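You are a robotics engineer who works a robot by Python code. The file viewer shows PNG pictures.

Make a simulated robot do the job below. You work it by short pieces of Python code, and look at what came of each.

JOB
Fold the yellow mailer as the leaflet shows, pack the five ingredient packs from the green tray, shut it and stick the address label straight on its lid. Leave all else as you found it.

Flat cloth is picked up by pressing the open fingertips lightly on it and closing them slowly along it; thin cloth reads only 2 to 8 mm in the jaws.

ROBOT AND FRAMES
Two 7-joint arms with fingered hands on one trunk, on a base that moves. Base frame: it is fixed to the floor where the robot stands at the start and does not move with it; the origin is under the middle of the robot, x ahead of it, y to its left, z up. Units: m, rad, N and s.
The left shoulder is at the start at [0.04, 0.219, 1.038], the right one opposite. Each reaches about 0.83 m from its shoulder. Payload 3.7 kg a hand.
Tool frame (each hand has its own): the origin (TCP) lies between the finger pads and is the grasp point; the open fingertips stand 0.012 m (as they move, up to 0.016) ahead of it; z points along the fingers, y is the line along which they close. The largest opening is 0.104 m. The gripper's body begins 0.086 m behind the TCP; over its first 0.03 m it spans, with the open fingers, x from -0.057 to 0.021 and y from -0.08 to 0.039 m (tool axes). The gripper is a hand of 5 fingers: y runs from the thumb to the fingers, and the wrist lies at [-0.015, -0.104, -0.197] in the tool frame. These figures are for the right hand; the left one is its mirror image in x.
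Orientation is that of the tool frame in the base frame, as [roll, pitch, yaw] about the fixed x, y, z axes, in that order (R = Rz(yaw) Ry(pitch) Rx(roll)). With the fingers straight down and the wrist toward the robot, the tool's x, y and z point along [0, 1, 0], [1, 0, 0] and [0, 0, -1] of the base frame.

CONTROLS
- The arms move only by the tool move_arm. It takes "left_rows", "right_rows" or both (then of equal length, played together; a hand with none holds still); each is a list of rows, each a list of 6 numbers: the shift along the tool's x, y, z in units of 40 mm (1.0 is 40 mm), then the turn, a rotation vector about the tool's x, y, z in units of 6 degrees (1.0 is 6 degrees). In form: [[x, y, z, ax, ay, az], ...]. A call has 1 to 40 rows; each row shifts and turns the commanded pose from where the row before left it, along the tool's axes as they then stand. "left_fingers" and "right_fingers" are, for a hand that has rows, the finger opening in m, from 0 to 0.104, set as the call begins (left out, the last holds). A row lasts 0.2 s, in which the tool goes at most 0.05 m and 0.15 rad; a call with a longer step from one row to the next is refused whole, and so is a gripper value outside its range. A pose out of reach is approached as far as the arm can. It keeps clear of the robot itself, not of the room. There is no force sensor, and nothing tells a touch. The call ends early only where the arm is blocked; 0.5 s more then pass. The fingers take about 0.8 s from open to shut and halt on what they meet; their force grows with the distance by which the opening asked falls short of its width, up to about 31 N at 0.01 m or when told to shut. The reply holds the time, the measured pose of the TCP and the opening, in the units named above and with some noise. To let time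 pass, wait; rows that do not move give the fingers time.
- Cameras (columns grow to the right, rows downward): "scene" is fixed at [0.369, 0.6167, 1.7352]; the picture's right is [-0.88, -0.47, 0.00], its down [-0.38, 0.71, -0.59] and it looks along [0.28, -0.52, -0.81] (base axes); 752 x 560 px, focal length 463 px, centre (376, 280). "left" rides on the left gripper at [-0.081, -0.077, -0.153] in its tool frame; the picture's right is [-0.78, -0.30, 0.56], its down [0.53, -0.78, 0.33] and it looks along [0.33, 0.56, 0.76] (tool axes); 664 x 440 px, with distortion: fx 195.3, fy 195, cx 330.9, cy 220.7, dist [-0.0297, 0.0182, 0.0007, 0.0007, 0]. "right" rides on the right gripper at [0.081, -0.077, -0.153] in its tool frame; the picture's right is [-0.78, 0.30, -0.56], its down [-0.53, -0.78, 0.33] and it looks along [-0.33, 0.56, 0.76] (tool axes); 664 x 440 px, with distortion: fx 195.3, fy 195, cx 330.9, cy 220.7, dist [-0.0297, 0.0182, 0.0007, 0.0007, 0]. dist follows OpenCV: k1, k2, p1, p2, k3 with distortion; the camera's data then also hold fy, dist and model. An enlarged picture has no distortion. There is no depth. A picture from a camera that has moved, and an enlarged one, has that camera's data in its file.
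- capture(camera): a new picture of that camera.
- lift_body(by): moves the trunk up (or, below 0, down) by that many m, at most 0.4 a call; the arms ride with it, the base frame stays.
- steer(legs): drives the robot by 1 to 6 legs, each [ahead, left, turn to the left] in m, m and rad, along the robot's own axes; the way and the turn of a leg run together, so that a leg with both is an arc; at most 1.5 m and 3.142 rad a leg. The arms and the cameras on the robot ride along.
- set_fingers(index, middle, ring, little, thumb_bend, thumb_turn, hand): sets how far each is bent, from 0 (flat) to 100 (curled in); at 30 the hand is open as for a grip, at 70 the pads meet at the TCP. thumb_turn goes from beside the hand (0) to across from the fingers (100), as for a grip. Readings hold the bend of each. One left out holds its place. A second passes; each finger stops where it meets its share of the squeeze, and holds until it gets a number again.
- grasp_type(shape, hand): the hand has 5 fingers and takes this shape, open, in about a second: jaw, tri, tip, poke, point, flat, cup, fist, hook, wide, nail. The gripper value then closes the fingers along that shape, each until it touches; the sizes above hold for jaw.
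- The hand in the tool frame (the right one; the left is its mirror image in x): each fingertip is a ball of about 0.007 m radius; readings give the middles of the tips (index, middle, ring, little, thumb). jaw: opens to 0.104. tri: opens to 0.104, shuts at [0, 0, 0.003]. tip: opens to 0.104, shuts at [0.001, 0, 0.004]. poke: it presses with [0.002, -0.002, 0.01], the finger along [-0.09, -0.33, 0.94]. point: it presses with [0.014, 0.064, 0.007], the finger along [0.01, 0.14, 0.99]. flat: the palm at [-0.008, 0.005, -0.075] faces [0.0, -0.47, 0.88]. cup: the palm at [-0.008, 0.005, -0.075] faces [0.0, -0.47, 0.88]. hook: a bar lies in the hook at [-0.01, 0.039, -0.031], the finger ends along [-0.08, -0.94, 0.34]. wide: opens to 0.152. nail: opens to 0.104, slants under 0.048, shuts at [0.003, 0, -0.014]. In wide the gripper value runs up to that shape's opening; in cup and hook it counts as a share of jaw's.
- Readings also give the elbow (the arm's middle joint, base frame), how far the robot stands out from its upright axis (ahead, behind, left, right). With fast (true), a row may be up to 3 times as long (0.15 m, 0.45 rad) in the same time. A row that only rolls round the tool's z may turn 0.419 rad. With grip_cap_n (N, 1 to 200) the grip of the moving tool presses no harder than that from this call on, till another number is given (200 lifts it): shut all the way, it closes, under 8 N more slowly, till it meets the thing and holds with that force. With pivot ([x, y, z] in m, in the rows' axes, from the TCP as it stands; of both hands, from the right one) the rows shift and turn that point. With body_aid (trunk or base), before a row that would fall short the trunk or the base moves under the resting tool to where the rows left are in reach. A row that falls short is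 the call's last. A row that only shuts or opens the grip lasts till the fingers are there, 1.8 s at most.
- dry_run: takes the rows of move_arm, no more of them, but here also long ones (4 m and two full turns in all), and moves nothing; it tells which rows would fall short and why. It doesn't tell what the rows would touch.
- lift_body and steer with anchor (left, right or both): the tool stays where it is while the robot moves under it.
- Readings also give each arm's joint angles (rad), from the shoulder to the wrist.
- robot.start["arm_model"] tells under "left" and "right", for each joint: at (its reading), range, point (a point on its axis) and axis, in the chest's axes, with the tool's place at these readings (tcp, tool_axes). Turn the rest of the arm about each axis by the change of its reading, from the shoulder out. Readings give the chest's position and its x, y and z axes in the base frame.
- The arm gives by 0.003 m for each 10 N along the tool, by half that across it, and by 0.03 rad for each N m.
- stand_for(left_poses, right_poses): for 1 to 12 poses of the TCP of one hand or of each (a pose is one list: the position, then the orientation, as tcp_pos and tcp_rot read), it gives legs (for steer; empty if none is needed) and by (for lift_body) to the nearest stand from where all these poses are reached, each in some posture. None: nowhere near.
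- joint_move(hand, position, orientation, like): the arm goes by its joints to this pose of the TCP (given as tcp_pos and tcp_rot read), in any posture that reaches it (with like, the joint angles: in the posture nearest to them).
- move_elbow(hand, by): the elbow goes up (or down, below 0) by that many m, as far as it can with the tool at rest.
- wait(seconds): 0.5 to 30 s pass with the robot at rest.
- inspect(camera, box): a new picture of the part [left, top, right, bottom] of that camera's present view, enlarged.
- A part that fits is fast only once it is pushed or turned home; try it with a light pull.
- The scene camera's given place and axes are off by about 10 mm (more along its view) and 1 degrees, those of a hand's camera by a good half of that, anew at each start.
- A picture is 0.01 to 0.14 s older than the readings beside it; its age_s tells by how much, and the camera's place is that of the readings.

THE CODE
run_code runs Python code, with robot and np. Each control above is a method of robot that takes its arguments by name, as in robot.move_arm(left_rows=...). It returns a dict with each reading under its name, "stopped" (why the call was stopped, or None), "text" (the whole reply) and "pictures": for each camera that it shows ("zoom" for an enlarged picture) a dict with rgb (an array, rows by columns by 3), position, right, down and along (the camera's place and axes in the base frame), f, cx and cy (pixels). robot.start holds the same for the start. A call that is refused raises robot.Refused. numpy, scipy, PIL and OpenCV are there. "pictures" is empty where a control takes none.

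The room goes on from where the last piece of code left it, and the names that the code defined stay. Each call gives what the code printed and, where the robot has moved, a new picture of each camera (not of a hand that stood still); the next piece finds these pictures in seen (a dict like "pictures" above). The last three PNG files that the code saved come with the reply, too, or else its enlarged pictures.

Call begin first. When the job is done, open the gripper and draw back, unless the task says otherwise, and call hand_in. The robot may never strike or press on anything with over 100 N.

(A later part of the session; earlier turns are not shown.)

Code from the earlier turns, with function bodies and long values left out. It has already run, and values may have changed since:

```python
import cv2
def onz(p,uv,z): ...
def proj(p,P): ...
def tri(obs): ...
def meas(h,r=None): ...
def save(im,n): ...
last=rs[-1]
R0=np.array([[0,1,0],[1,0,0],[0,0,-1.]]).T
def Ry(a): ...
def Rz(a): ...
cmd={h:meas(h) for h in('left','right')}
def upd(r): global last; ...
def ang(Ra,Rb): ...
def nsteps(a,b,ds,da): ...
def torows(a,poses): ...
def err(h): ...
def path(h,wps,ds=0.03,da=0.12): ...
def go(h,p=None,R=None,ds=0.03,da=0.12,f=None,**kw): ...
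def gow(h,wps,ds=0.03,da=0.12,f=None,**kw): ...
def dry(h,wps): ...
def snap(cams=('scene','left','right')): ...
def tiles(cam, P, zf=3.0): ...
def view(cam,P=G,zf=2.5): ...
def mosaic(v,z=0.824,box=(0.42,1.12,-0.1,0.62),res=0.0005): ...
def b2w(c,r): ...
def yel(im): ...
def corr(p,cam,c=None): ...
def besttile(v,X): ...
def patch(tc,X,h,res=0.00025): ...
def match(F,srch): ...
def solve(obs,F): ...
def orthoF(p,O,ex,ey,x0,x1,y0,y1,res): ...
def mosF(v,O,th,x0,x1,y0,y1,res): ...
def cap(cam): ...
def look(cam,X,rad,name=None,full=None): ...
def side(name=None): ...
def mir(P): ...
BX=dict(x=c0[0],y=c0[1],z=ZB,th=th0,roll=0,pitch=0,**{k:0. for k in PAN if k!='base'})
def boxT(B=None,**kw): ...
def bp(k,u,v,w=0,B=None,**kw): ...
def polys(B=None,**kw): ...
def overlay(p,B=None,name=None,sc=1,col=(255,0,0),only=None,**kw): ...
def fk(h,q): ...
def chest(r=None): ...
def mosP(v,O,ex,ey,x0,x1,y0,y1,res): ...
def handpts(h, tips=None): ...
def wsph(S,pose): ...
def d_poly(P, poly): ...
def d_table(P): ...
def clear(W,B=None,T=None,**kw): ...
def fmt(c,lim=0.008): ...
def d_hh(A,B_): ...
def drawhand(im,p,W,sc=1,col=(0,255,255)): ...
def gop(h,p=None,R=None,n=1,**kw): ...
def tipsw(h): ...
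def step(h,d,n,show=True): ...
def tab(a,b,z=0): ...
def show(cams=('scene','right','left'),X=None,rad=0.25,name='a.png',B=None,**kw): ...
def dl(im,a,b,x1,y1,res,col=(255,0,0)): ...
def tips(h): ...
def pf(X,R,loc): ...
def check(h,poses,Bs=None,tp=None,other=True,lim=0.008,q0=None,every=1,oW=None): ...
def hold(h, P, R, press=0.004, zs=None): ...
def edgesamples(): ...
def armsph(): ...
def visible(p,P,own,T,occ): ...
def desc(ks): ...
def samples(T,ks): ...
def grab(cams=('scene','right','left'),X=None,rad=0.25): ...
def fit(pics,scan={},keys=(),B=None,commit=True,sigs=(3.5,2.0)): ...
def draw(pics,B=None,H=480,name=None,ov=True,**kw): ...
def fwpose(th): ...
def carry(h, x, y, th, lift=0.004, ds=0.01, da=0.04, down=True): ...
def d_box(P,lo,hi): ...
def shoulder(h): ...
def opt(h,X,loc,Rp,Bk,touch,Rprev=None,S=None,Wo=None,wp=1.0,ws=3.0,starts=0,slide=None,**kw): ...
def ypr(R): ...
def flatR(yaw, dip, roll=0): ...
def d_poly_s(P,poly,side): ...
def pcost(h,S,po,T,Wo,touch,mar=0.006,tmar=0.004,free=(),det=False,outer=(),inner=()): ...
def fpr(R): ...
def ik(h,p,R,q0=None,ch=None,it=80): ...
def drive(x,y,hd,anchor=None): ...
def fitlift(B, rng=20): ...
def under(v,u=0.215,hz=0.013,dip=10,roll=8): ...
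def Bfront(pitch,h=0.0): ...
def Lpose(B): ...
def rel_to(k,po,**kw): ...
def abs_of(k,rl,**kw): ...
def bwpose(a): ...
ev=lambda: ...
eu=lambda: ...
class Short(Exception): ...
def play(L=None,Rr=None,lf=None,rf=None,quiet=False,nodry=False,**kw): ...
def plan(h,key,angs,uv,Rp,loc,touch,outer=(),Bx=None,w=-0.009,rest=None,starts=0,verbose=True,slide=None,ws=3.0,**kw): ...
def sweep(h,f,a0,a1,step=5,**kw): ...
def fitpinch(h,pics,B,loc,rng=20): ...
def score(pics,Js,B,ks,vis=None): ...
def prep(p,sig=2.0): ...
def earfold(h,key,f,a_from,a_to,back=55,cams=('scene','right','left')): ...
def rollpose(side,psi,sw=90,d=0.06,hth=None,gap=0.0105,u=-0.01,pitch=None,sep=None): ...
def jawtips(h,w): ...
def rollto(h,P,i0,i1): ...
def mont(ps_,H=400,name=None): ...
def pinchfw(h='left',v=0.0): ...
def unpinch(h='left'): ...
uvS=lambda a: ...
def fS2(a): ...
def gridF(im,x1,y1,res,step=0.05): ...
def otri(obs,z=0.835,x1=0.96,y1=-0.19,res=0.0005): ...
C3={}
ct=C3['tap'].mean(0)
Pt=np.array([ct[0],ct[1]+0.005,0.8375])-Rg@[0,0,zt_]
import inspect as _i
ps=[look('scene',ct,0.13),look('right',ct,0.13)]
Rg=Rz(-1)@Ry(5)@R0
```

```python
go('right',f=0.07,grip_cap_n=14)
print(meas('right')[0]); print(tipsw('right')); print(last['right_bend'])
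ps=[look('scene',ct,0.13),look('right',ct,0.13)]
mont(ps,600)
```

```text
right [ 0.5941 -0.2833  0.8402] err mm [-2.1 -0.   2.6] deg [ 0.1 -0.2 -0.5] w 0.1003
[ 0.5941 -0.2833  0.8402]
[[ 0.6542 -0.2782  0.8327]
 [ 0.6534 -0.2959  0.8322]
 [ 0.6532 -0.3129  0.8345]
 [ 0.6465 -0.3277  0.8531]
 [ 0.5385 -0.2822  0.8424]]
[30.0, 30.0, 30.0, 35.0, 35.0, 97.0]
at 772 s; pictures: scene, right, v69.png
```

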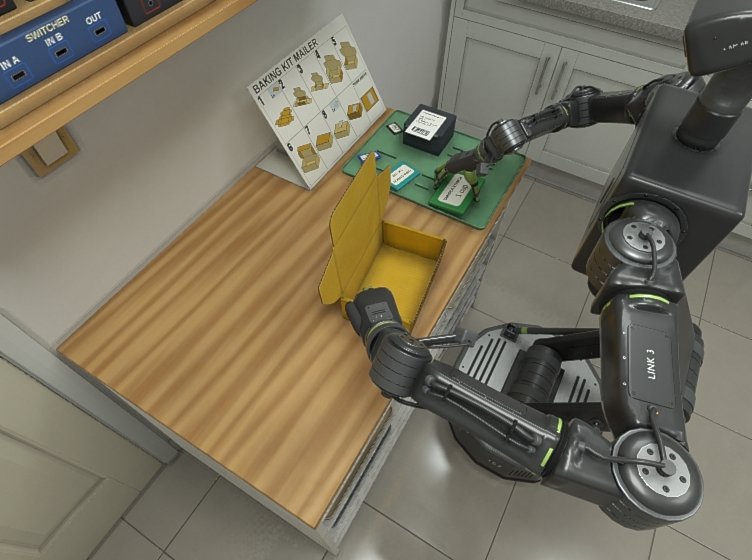

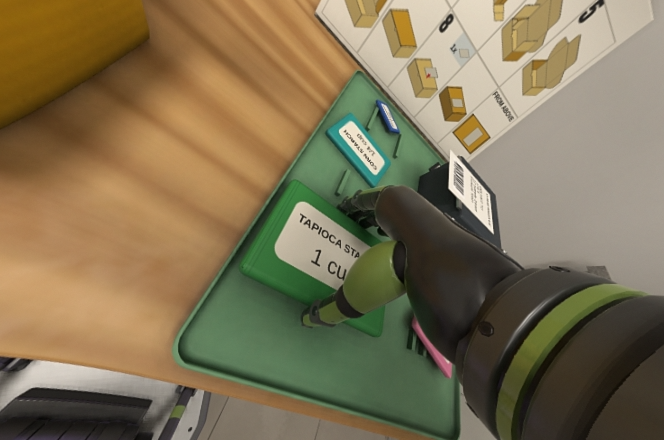

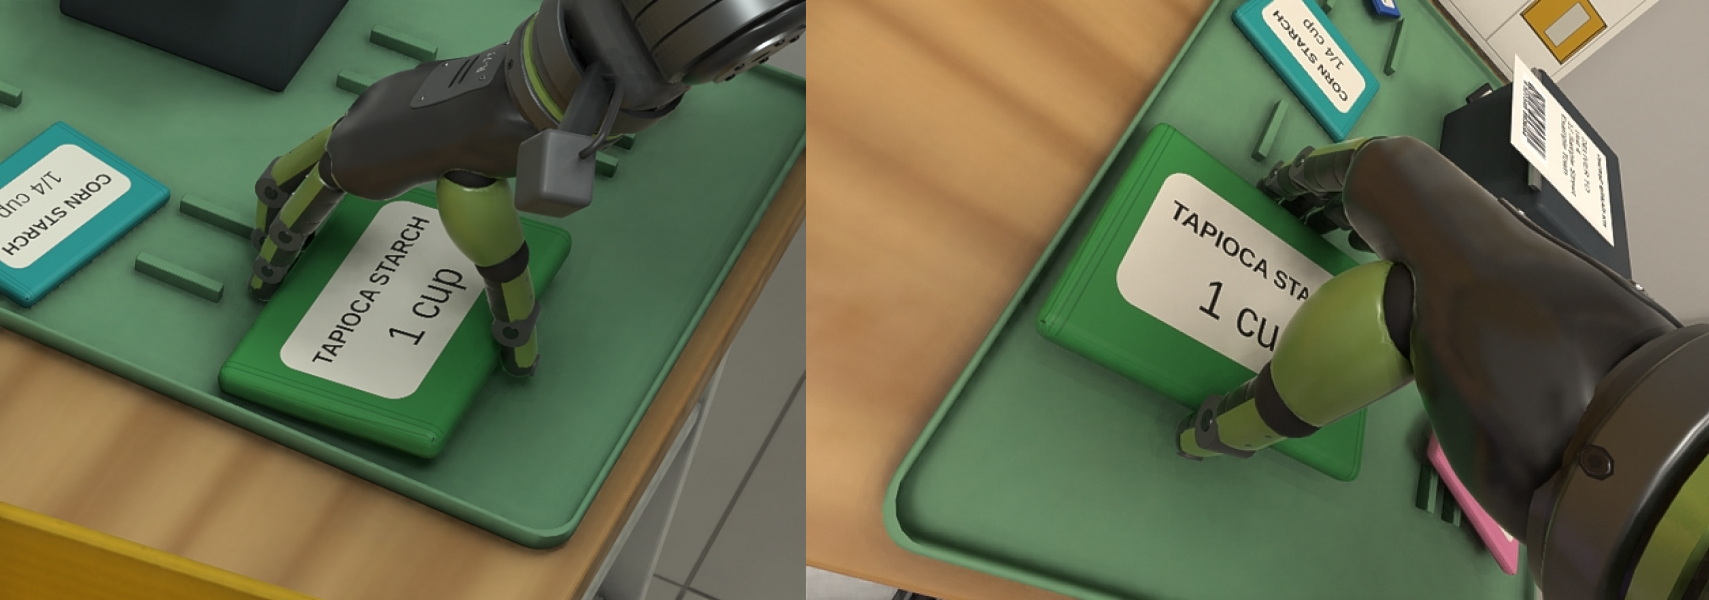

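```python
p0,Rr_=cmd['right']
go('right',p0+np.array([0,0,0.035]),Rg,ds=0.006)
print(meas('right')[0]); print(tipsw('right')); print(last['right_bend'])
ps=[look('scene',ct+[0,0,0.03],0.13),look('right',ct+[0,0,0.03],0.13)]
mont(ps,600)
```

```text
right [ 0.5949 -0.2826  0.8736] err mm [-1.3  0.7  1. ] deg [-0.1 -0.3 -0.4] w 0.1023
[ 0.5949 -0.2826  0.8736]
[[ 0.655  -0.2773  0.8662]
 [ 0.6533 -0.2956  0.8649]
 [ 0.6541 -0.312   0.8682]
 [ 0.6473 -0.3261  0.8866]
 [ 0.5386 -0.2814  0.8763]]
[28.0, 30.0, 30.0, 36.0, 31.0, 97.0]
at 773 s; pictures: scene, right, v70.png
```

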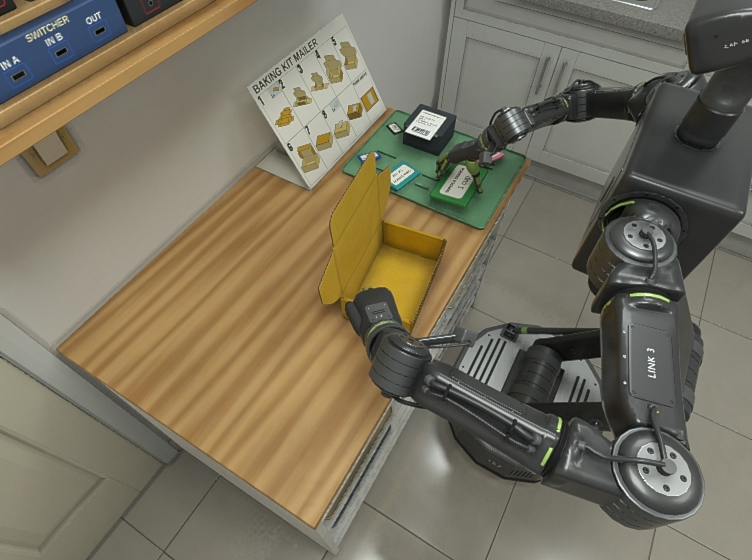

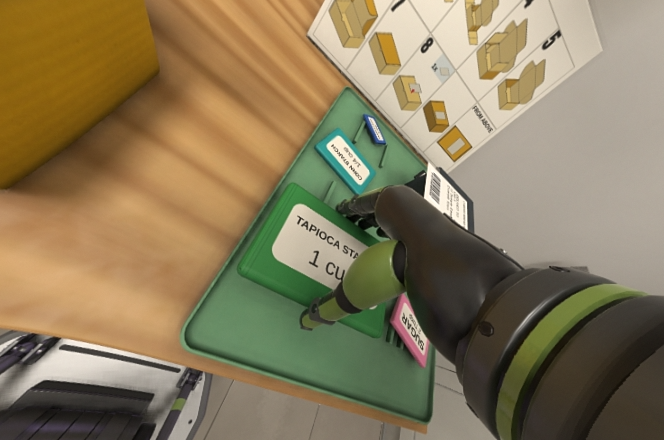

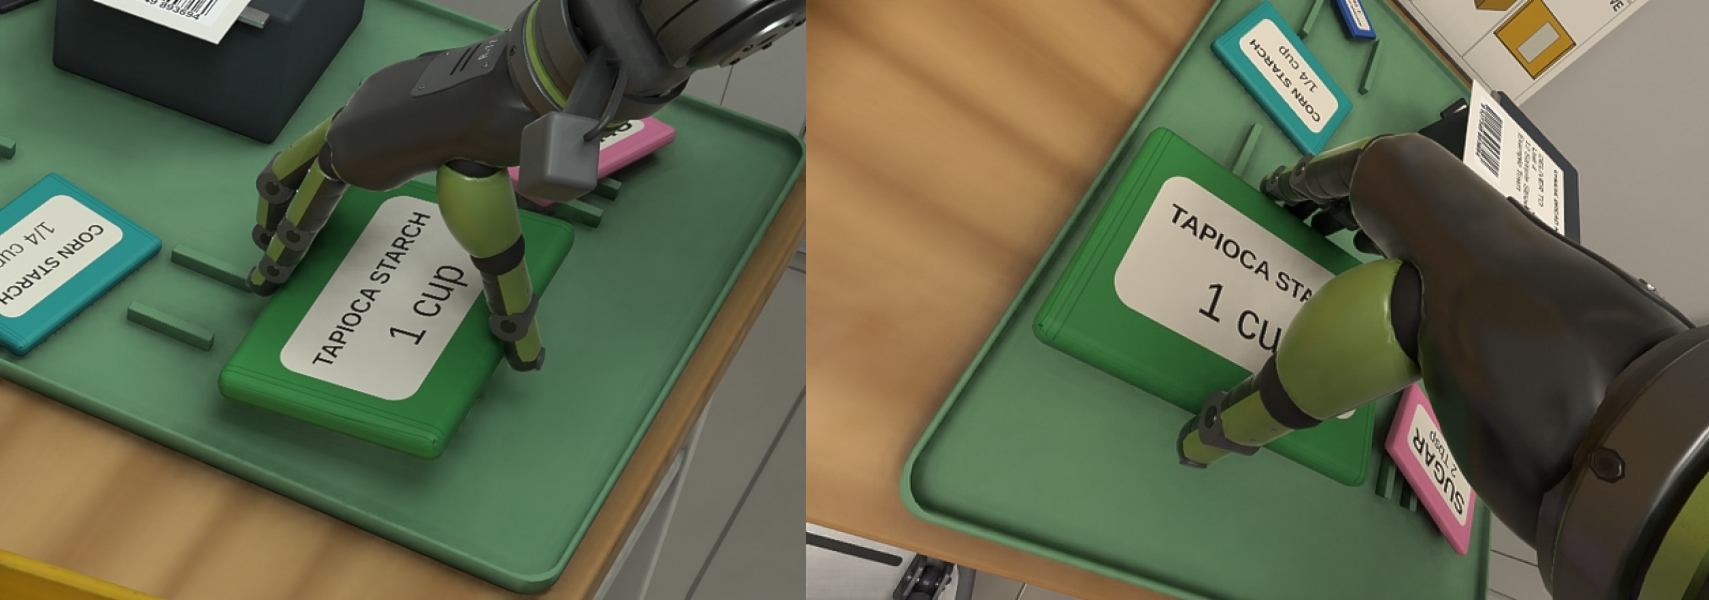

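```python
def bxy(u,v,z): return np.array([BX['x'],BX['y'],0])+u*eu()+v*ev()+np.array([0,0,z])
Rb=Rz(BX['th'])@Ry(0)@R0
pA=cmd['right'][0].copy();pA[2]=0.965
poses=[(pA,Rg),(bxy(-0.012,-0.15,0.965),Rb),(bxy(-0.006,0.005,0.965),Rb),(bxy(-0.004,0.005,0.90),Rb),(bxy(-0.004,0.005,0.86),Rb),(bxy(-0.004,0.005,0.838),Rb)]
check('right',poses,lim=0.02)
print(dry('right',poses))
```

```text
0 {} [ 0.596 -0.283  0.965] ik 0.1 m 0.27  
1 {} [ 0.613 -0.087  0.965] ik 0.1 m 0.31  
2 {} [0.601 0.067 0.965] ik 0.0 m 0.09  
3 {} [0.603 0.067 0.9  ] ik 0.0 m 0.09 fw:13.8(4) bw:16.7(0) lid:15.3(11) 
4 {} [0.603 0.067 0.86 ] ik 0.0 m 0.08 fw:10.8(4) bw:12.7(11) lid:12.9(11) 
5 {} [0.603 0.067 0.838] ik 0.0 m 0.08 base:4.0(1) fw:9.1(4) bw:11.7(11) table:6.3(1) 
every row is in reach
right fingertips at the last pose, as now bent (base frame): [[0.663, 0.079, 0.835], [0.663, 0.062, 0.833], [0.666, 0.045, 0.837], [0.66, 0.029, 0.854], [0.547, 0.06, 0.835]]
at 773 s; pictures: scene
```

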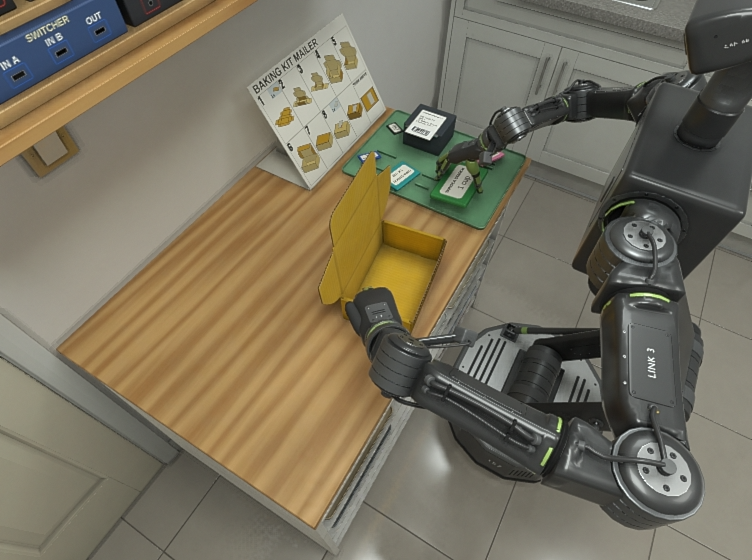

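```python
gow('right',poses[:2]+[(bxy(-0.003,0.005,0.965),Rb),(bxy(-0.002,0.005,0.925),Rb)],ds=0.02)
ps=[look('scene',bxy(0,0,0.88),0.18),look('right',bxy(0,0,0.88),0.18)]
mont(ps,600)
```

```text
right [0.6043 0.0674 0.9243] err mm [-0.4 -0.2 -0.7] deg [-0.  -0.4 -0.2] w 0.1022
at 780 s; pictures: scene, right, v71.png
```

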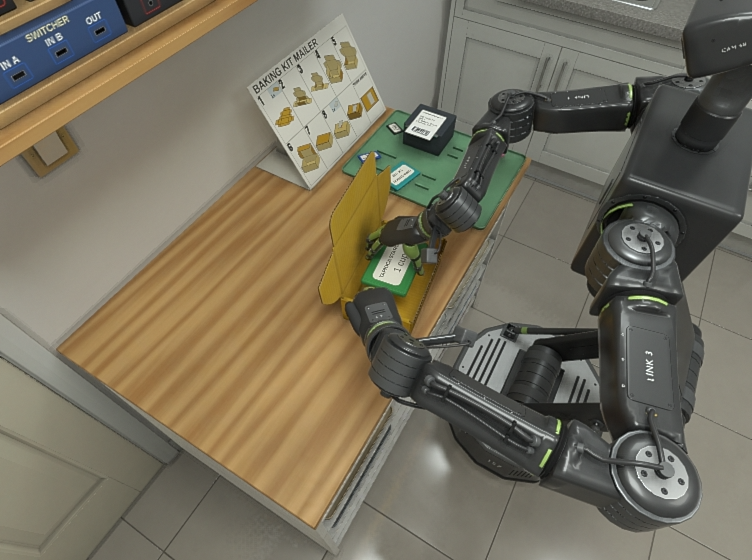

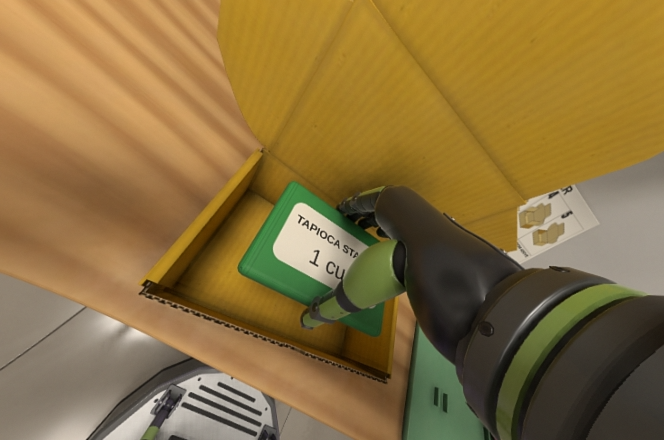

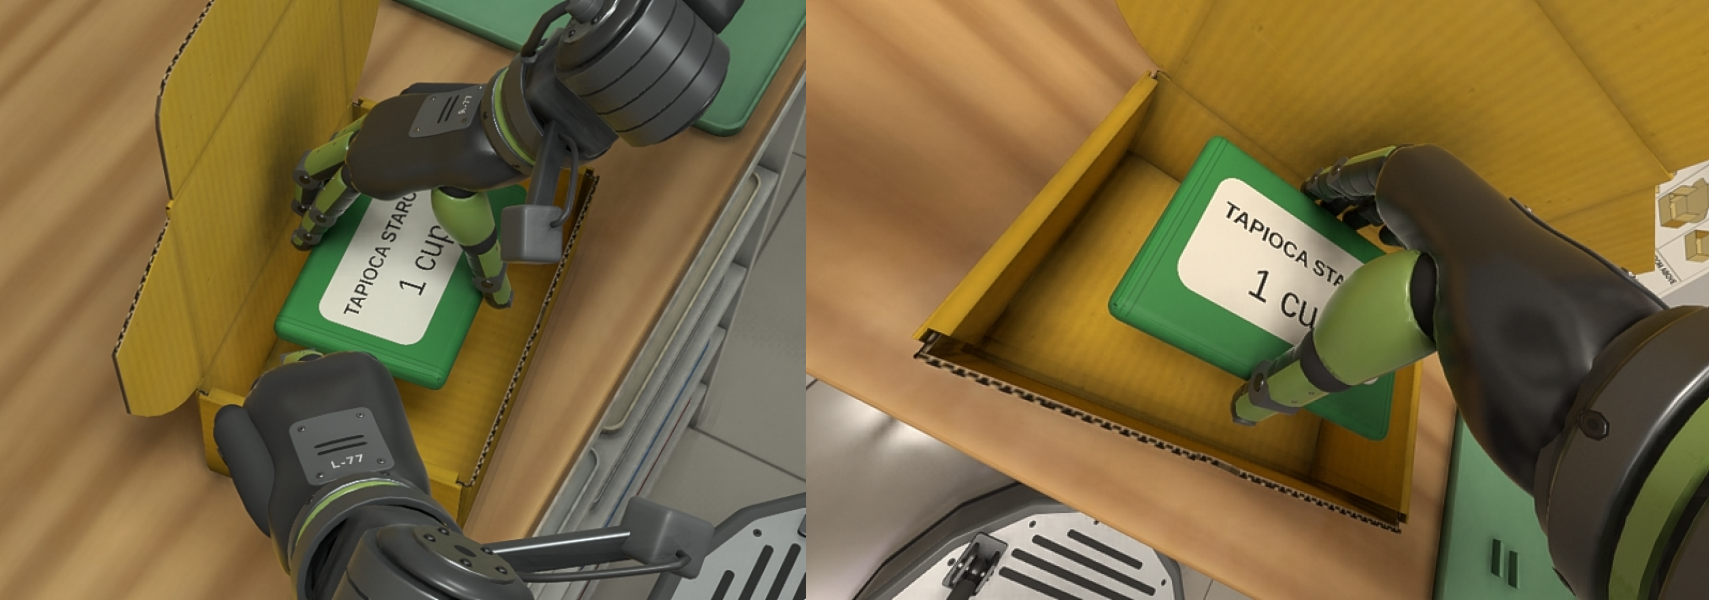

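```python
go('right',bxy(-0.002,0.005,0.86),Rb,ds=0.012)
go('right',bxy(-0.002,0.005,0.838),Rb,ds=0.006)
print(tipsw('right'))
go('right',f=0.113)
print(tipsw('right'))
ps=[look('scene',bxy(0,0,0.86),0.18),look('right',bxy(0,0,0.86),0.18)]
mont(ps,600)
```

```text
right [0.605  0.0681 0.8593] err mm [ 0.3  0.5 -0.7] deg [-0.  -0.4 -0.2] w 0.1017
right [0.6057 0.0662 0.8371] err mm [ 1.  -1.4 -0.9] deg [ 0.1 -0.5 -0.2] w 0.1018
[[0.665  0.0798 0.8352]
 [0.6669 0.0623 0.8344]
 [0.6684 0.0466 0.8373]
 [0.6623 0.0301 0.8548]
 [0.5484 0.0594 0.8335]]
right [0.6057 0.0667 0.8366] err mm [ 1.  -0.9 -1.4] deg [-0.  -0.4 -0.2] w 0.1136
[[0.6694 0.08   0.8369]
 [0.6696 0.0639 0.835 ]
 [0.6734 0.047  0.8393]
 [0.6692 0.0305 0.8582]
 [0.542  0.0602 0.8371]]
at 784 s; pictures: scene, right, v72.png
```

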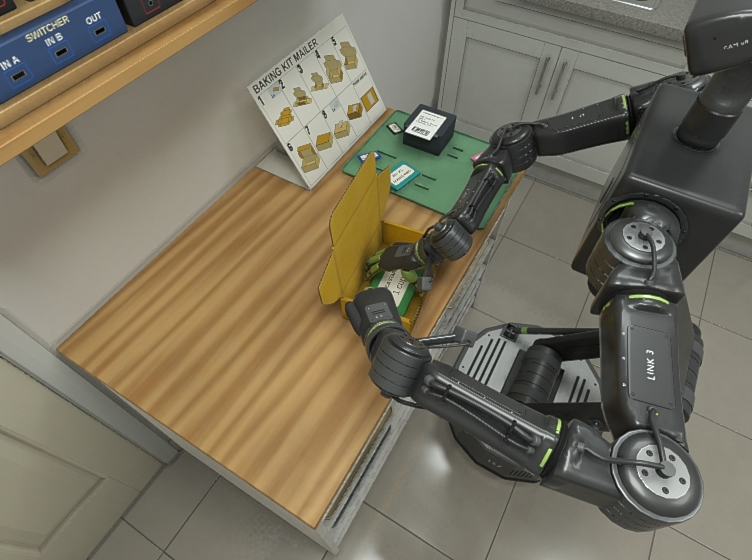

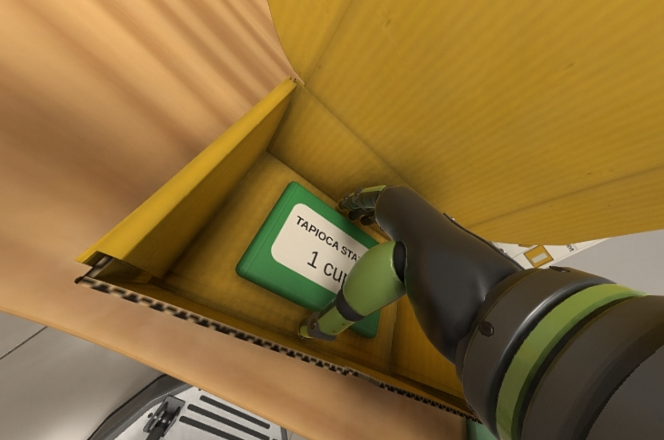

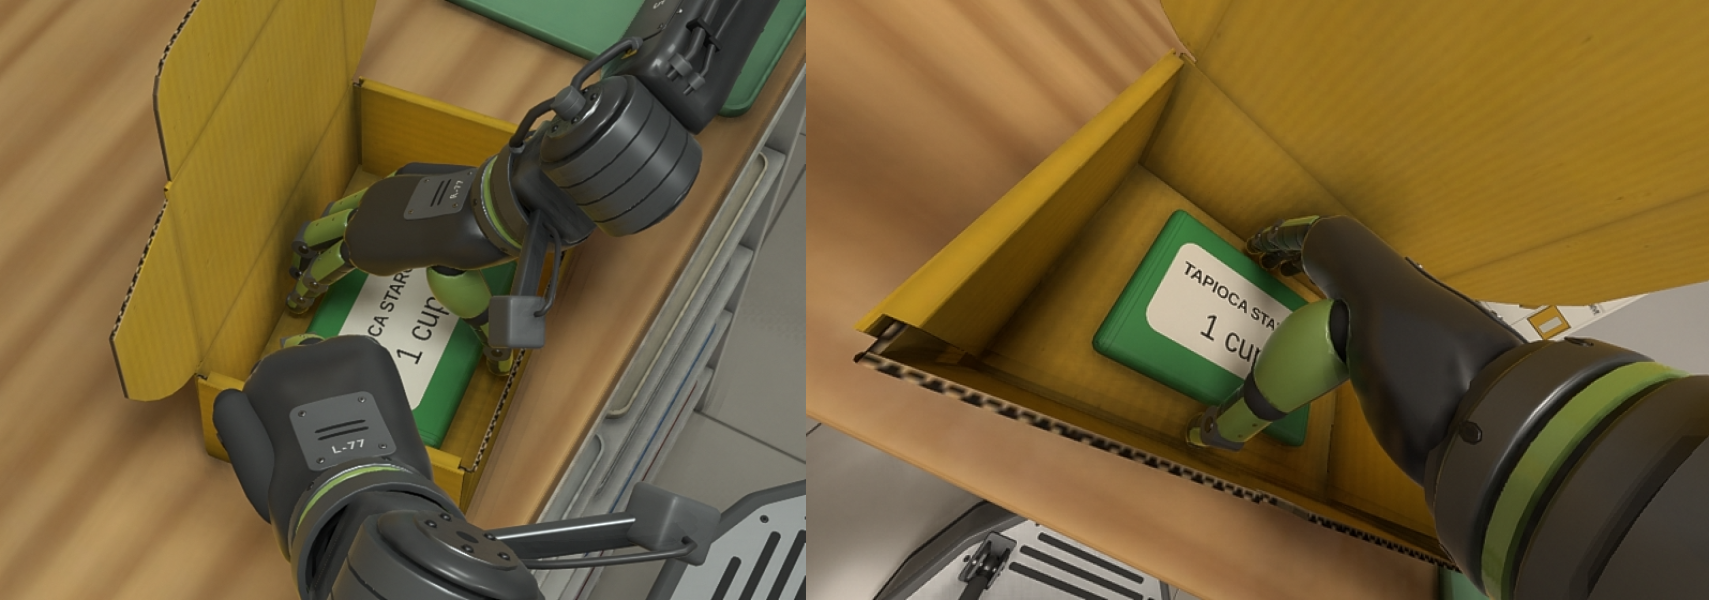

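```python
go('right',bxy(-0.003,0.005,0.965),Rb,ds=0.015)
Rc=Rz(-15.3)@R0
gow('right',[(bxy(-0.012,-0.15,0.975),Rb),(np.array([0.70,-0.27,0.97]),Rc)])
upd(robot.grasp_type(shape='tri',hand='right'))
go('right',f=0.088)
print(tips('right'))
ps=[look('scene',np.array([0.78,-0.33,0.83]),0.16),look('right',np.array([0.78,-0.3,0.83]),0.14)]
mont(ps,620)
```

```text
right [0.6042 0.0664 0.964 ] err mm [ 0.5 -1.1 -1. ] deg [-0.  -0.4 -0.2] w 0.1146
right [ 0.6985 -0.2699  0.9697] err mm [-1.5  0.1 -0.3] deg [ 0.  -0.2 -0. ] w 0.1146
right [ 0.6985 -0.2698  0.9697] err mm [-1.5  0.2 -0.3] deg [ 0.  -0.2 -0. ] w 0.0893
[[ 0.008   0.0501  0.0045]
 [-0.0091  0.0528  0.004 ]
 [-0.025  -0.0075 -0.0548]
 [-0.0368 -0.008  -0.0619]
 [ 0.     -0.0525  0.0028]]
at 792 s; pictures: scene, right, v73.png
```

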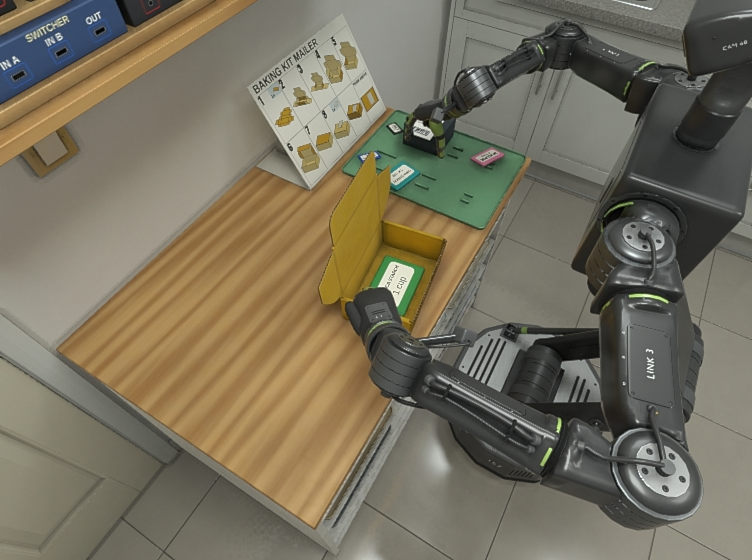

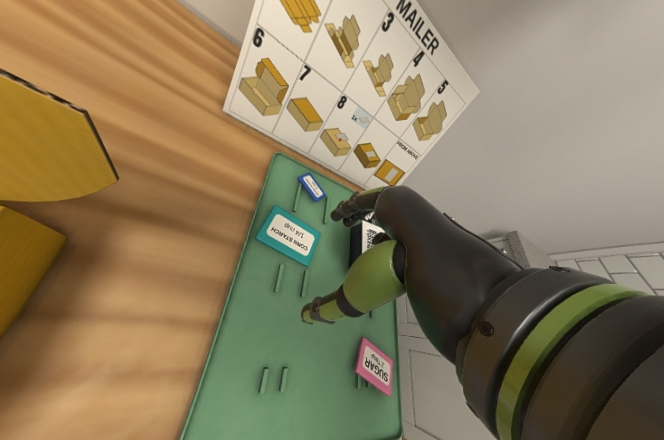

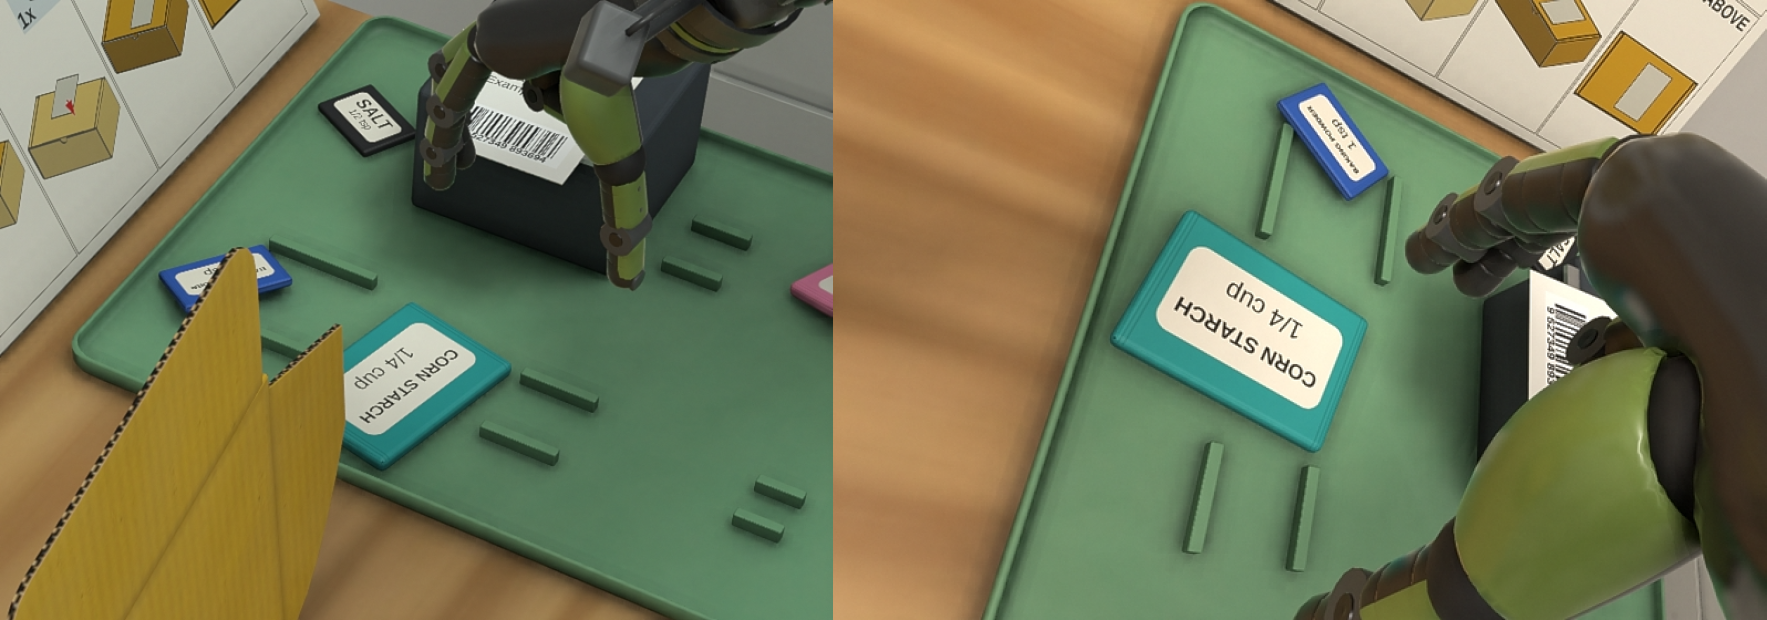

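```python
def topv(p,z,c,half=0.09,res=0.0003,marks=(),step=0.02):
    n=int(2*half/res);x1=c[0]+half;y1=c[1]+half
    X,Y=np.meshgrid(x1-np.arange(n)*res,y1-np.arange(n)*res,indexing='ij')
    uv=proj(p,np.c_[X.ravel(),Y.ravel(),np.full(X.size,z)]).reshape(n,n,2).astype(np.float32)
    im=cv2.remap(np.ascontiguousarray(p['rgb']),uv[...,0],uv[...,1],cv2.INTER_LINEAR)
    for x in np.arange(np.floor(x1/step)*step,x1-n*res,-step):
        r=int(round((x1-x)/res));cv2.line(im,(0,r),(12,r),(0,0,255),1);cv2.putText(im,'%.2f'%x,(14,r+4),0,0.4,(0,0,255))
    for y in np.arange(np.floor(y1/step)*step,y1-n*res,-step):
        cc=int(round((y1-y)/res));cv2.line(im,(cc,0),(cc,12),(0,0,255),1);cv2.putText(im,'%.2f'%y,(cc-18,24),0,0.4,(0,0,255))
    for m in marks:
        cv2.circle(im,(int((y1-m[1])/res),int((x1-m[0])/res)),max(2,int((m[3] if len(m)>3 else 0.0008)/res)),(255,0,0),1,cv2.LINE_AA)
    return im
print(C3.keys())
cs=np.array(C3[[k for k in C3 if 'corn' in k.lower() or k=='cs'][0]]) if any('corn' in k.lower() or k=='cs' for k in C3) else None
print(cs)
cs=np.array([[0.811,-0.238,0.83],[0.747,-0.2205,0.83],[0.721,-0.3166,0.83],[0.7865,-0.334,0.83]])
cc=cs.mean(0)
Pc=cc+Rz(-15.3)@np.array([0,-0.008,0.005])
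tp=tips('right')
mk=[list(Pc+Rc@t)+[0.0075] for t in tp[[0,1,4]]]+[list(c) for c in cs]
save(np.hstack([topv(p,0.830,cc,marks=mk) for p in ps]),'a.png')
```

```text
dict_keys(['bp', 'salt', 'corn', 'sugar', 'tap', 'label', 'printer', 'rib'])
[[ 0.811  -0.2381  0.829 ]
 [ 0.7468 -0.2205  0.8286]
 [ 0.7208 -0.3166  0.8296]
 [ 0.7865 -0.3341  0.8307]]
at 792 s; pictures: a.png
```

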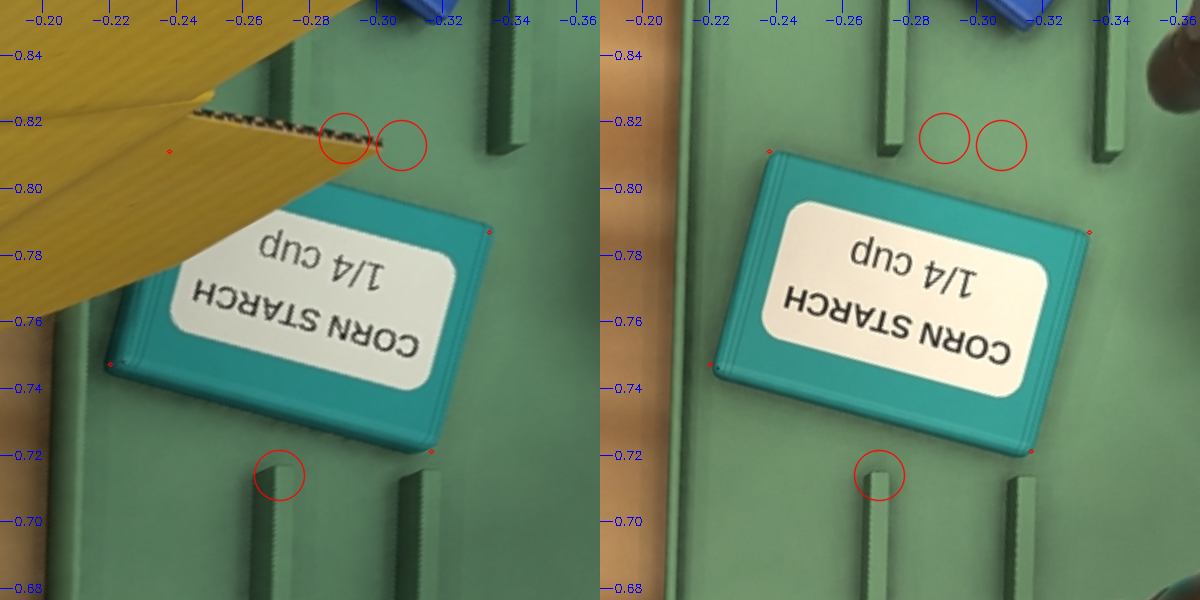

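```python
Pc=cc+Rz(-15.3)@np.array([-0.0005,-0.021,0]);Pc[2]=0.836
go('right',Pc+[0,0,0.10],Rc,f=0.080)
gop('right',Pc+[0,0,0.025],Rc)
print(tipsw('right'))
ps=[look('scene',cc,0.1),look('right',cc,0.1)]
tw=tipsw('right')
mk=[list(t)+[0.0075] for t in tw[[0,1,4]]]
save(np.hstack([cv2.resize(ps[0]['rgb'],(806,600)),topv(ps[1],0.830,cc,marks=mk)]),'a.png')
```

```text
right [ 0.759  -0.2981  0.9359] err mm [-1.4 -0.7 -0.1] deg [ 0.  -0.2 -0. ] w 0.0816
right [ 0.7616 -0.298   0.8604] err mm [ 1.2 -0.6 -0.6] deg [ 0.  -0.2 -0.2] w 0.0817
[[ 0.8082 -0.3029  0.8564]
 [ 0.8042 -0.319   0.8563]
 [ 0.7475 -0.3201  0.9151]
 [ 0.7442 -0.3307  0.9228]
 [ 0.7153 -0.2852  0.8573]]
at 795 s; pictures: scene, right, a.png
```

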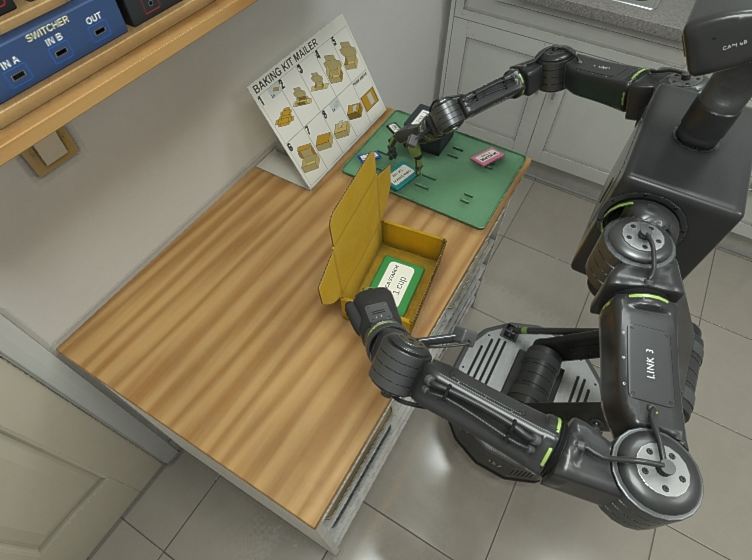

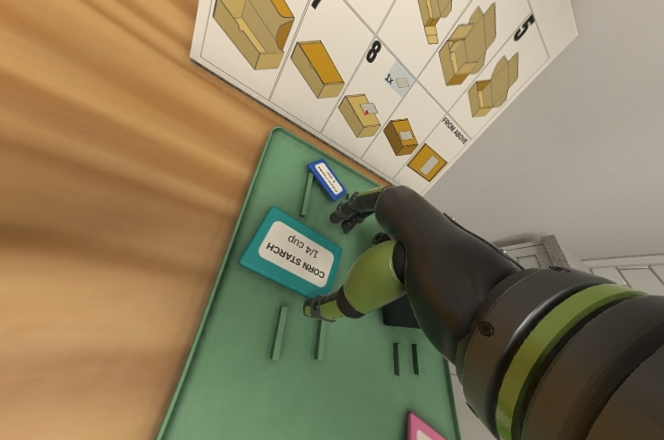

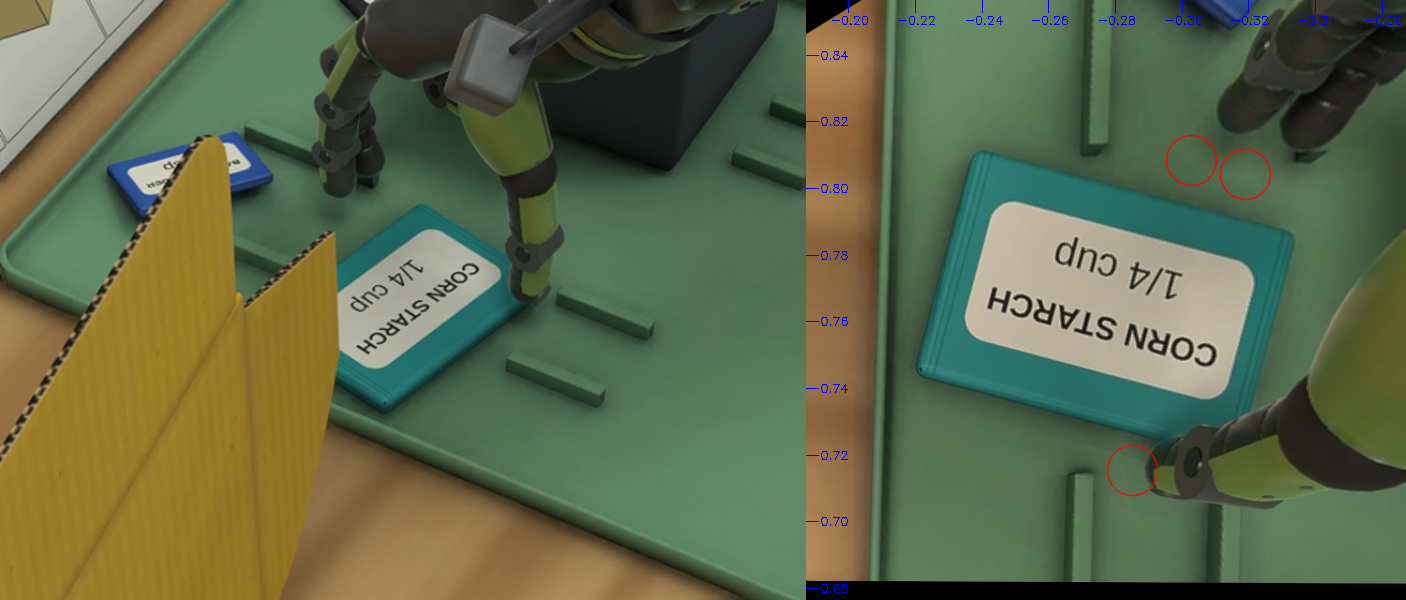

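```python
def d_box(P,lo,hi):
    lo=np.array(lo);hi=np.array(hi);return np.linalg.norm(np.maximum(np.maximum(lo-P,P-hi),0),axis=1)
OBS={'label':([0.726,-0.489,0.897],[0.803,-0.374,0.901]),'printer':([0.705,-0.515,0.82],[0.824,-0.397,0.899]),'leaf':([0.95,-0.55,0.82],[1.2,-0.1,0.86])}
def d_leaf(P):
    a=np.array([0.95,0.821]);b=np.array([1.11,1.09]);d=(b-a)/np.linalg.norm(b-a);n=np.array([-d[1],d[0]])
    return (P[:,[0,2]]-a)@n
def trayclear(h,po,tp=None):
    W=wsph(handpts(h,tp),po);o={}
    for k,(lo,hi) in OBS.items():
        d=d_box(W[:,:3],lo,hi)-W[:,3];i=d.argmin();o[k]=(round(d[i]*1000,1),int(W[i,4]))
    d=d_leaf(W[:,:3])-W[:,3];i=d.argmin();o['leaflet']=(round(d[i]*1000,1),int(W[i,4]))
    return o
for dz in (0.025,0.012,0): print(trayclear('right',(Pc+[0,0,dz],Rc)))
```

```text
{'label': (np.float64(24.4), 13), 'printer': (np.float64(47.4), 13), 'leaf': (np.float64(131.6), 11), 'leaflet': (np.float64(134.3), 0)}
{'label': (np.float64(23.4), 13), 'printer': (np.float64(46.5), 13), 'leaf': (np.float64(128.4), 11), 'leaflet': (np.float64(127.6), 0)}
{'label': (np.float64(23.1), 13), 'printer': (np.float64(46.1), 13), 'leaf': (np.float64(126.5), 11), 'leaflet': (np.float64(121.5), 0)}
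at 795 s; pictures: none, as the robot has not moved
```

```python
del OBS['leaf']
p0=cmd['right'][0].copy()
go('right',p0+[-0.0005,0,-0.0245],Rc,ds=0.006)
print(tipsw('right'))
go('right',f=0.04,grip_cap_n=8)
print(tipsw('right'))
go('right',cmd['right'][0]+[0,0,0.03],Rc,ds=0.006)
ps=[look('scene',cc+[0,0,0.02],0.1),look('right',cc+[0,0,0.02],0.1)]
mont(ps,600)
```

```text
right [ 0.7611 -0.2987  0.8365] err mm [ 1.2 -1.3  0. ] deg [ 0.  -0.2 -0.2] w 0.0817
[[ 0.8077 -0.3036  0.8325]
 [ 0.8037 -0.3197  0.8324]
 [ 0.747  -0.3208  0.8912]
 [ 0.7437 -0.3314  0.8989]
 [ 0.7148 -0.2859  0.8334]]
right [ 0.7611 -0.2982  0.8362] err mm [ 1.2 -0.8 -0.3] deg [ 0.  -0.2 -0. ] w 0.0654
[[ 0.8023 -0.3007  0.8325]
 [ 0.7974 -0.3171  0.8321]
 [ 0.748  -0.321   0.893 ]
 [ 0.7434 -0.3309  0.8997]
 [ 0.7227 -0.2862  0.8335]]
right [ 0.7605 -0.299   0.8677] err mm [ 0.6 -1.6  1.2] deg [ 0.  -0.2 -0. ] w 0.0654
at 799 s; pictures: scene, right, v74.png
```

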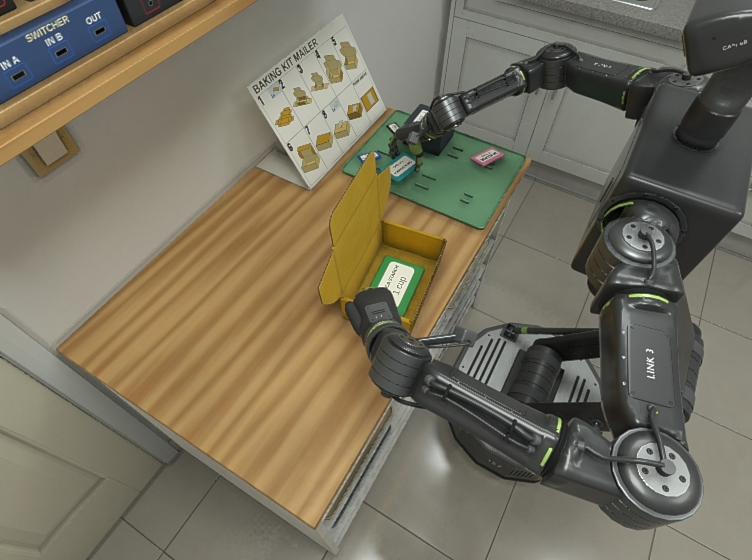

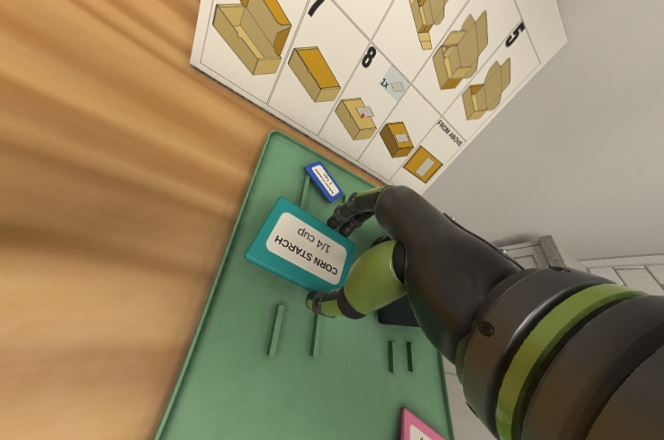

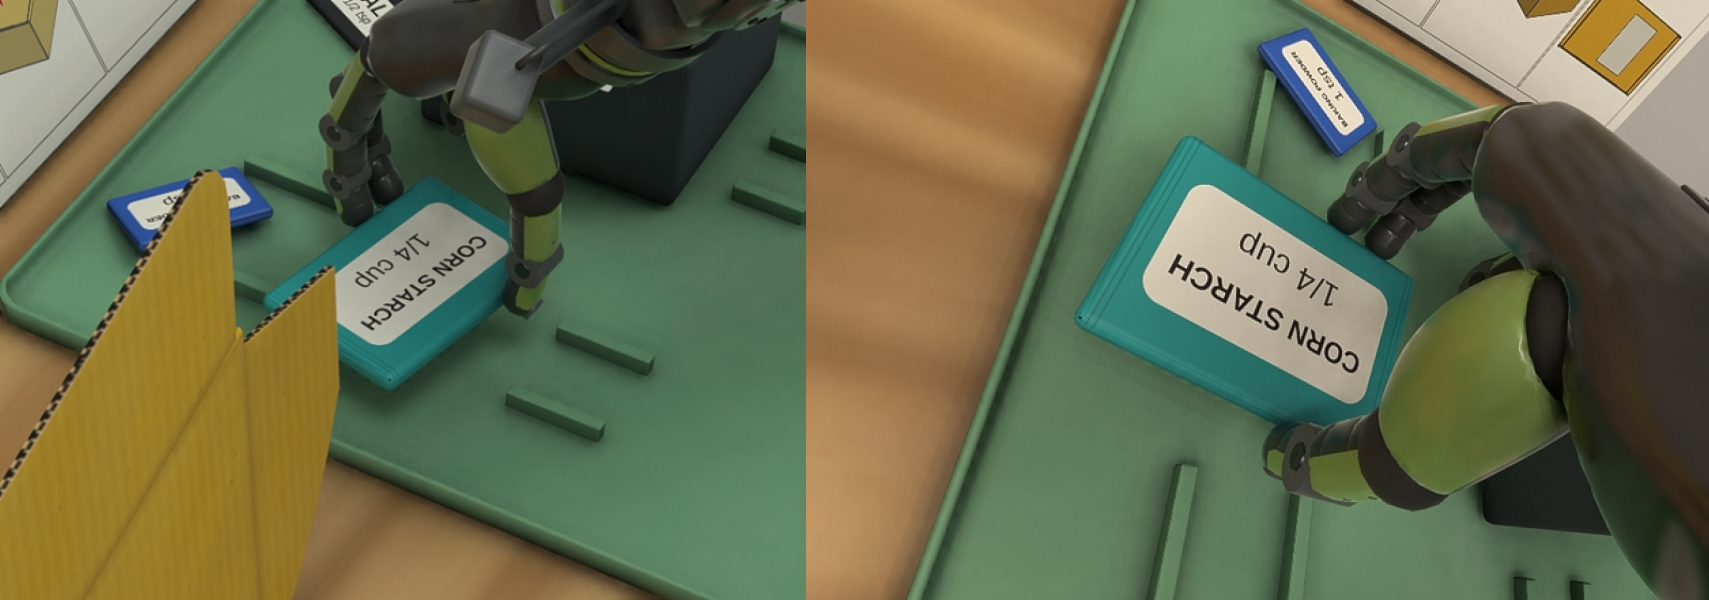

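```python
def tobox(u,v,z,R,first=None):
    p,R1=cmd['right'];pA=p.copy();pA[2]=max(0.965,p[2])
    w=[(pA,R1)]+(first or [])+[(np.array([0.63,-0.25,0.965]),R),(bxy(min(u,0)-0.008,-0.15,0.965),R),(bxy(u,v,0.965),R),(bxy(u,v,z+0.025),R)]
    check('right',w+[(bxy(u,v,z),R)],lim=0.02)
    return w
w=tobox(0.004,0.003,0.853,Rb)
go('right',*w[0],ds=0.012)
gow('right',w[1:],ds=0.02)
ps=[look('scene',bxy(0,0,0.86),0.15),look('right',bxy(0,0,0.86),0.15)]
mont(ps,600)
```

```text
0 {} [ 0.76  -0.297  0.965] ik 0.0 m 0.59  
1 {} [ 0.63  -0.25   0.965] ik 0.0 m 0.36  
2 {} [ 0.617 -0.087  0.965] ik 0.0 m 0.45  
3 {} [0.611 0.066 0.965] ik 0.0 m 0.09 lid:16.6(11) 
4 {} [0.611 0.066 0.878] ik 0.0 m 0.08 bw:13.7(11) lid:10.9(11) 
5 {} [0.611 0.066 0.853] ik 0.0 m 0.08 base:19.3(0) bw:9.5(11) lid:13.7(11) 
right [ 0.7609 -0.3002  0.9628] err mm [ 1.  -2.8 -2.2] deg [ 0.  -0.2 -0.2] w 0.0654
right [0.6134 0.0666 0.8767] err mm [ 2.5  0.3 -1.3] deg [-0.1  0.  -0.1] w 0.0655
at 807 s; pictures: scene, right, v75.png
```

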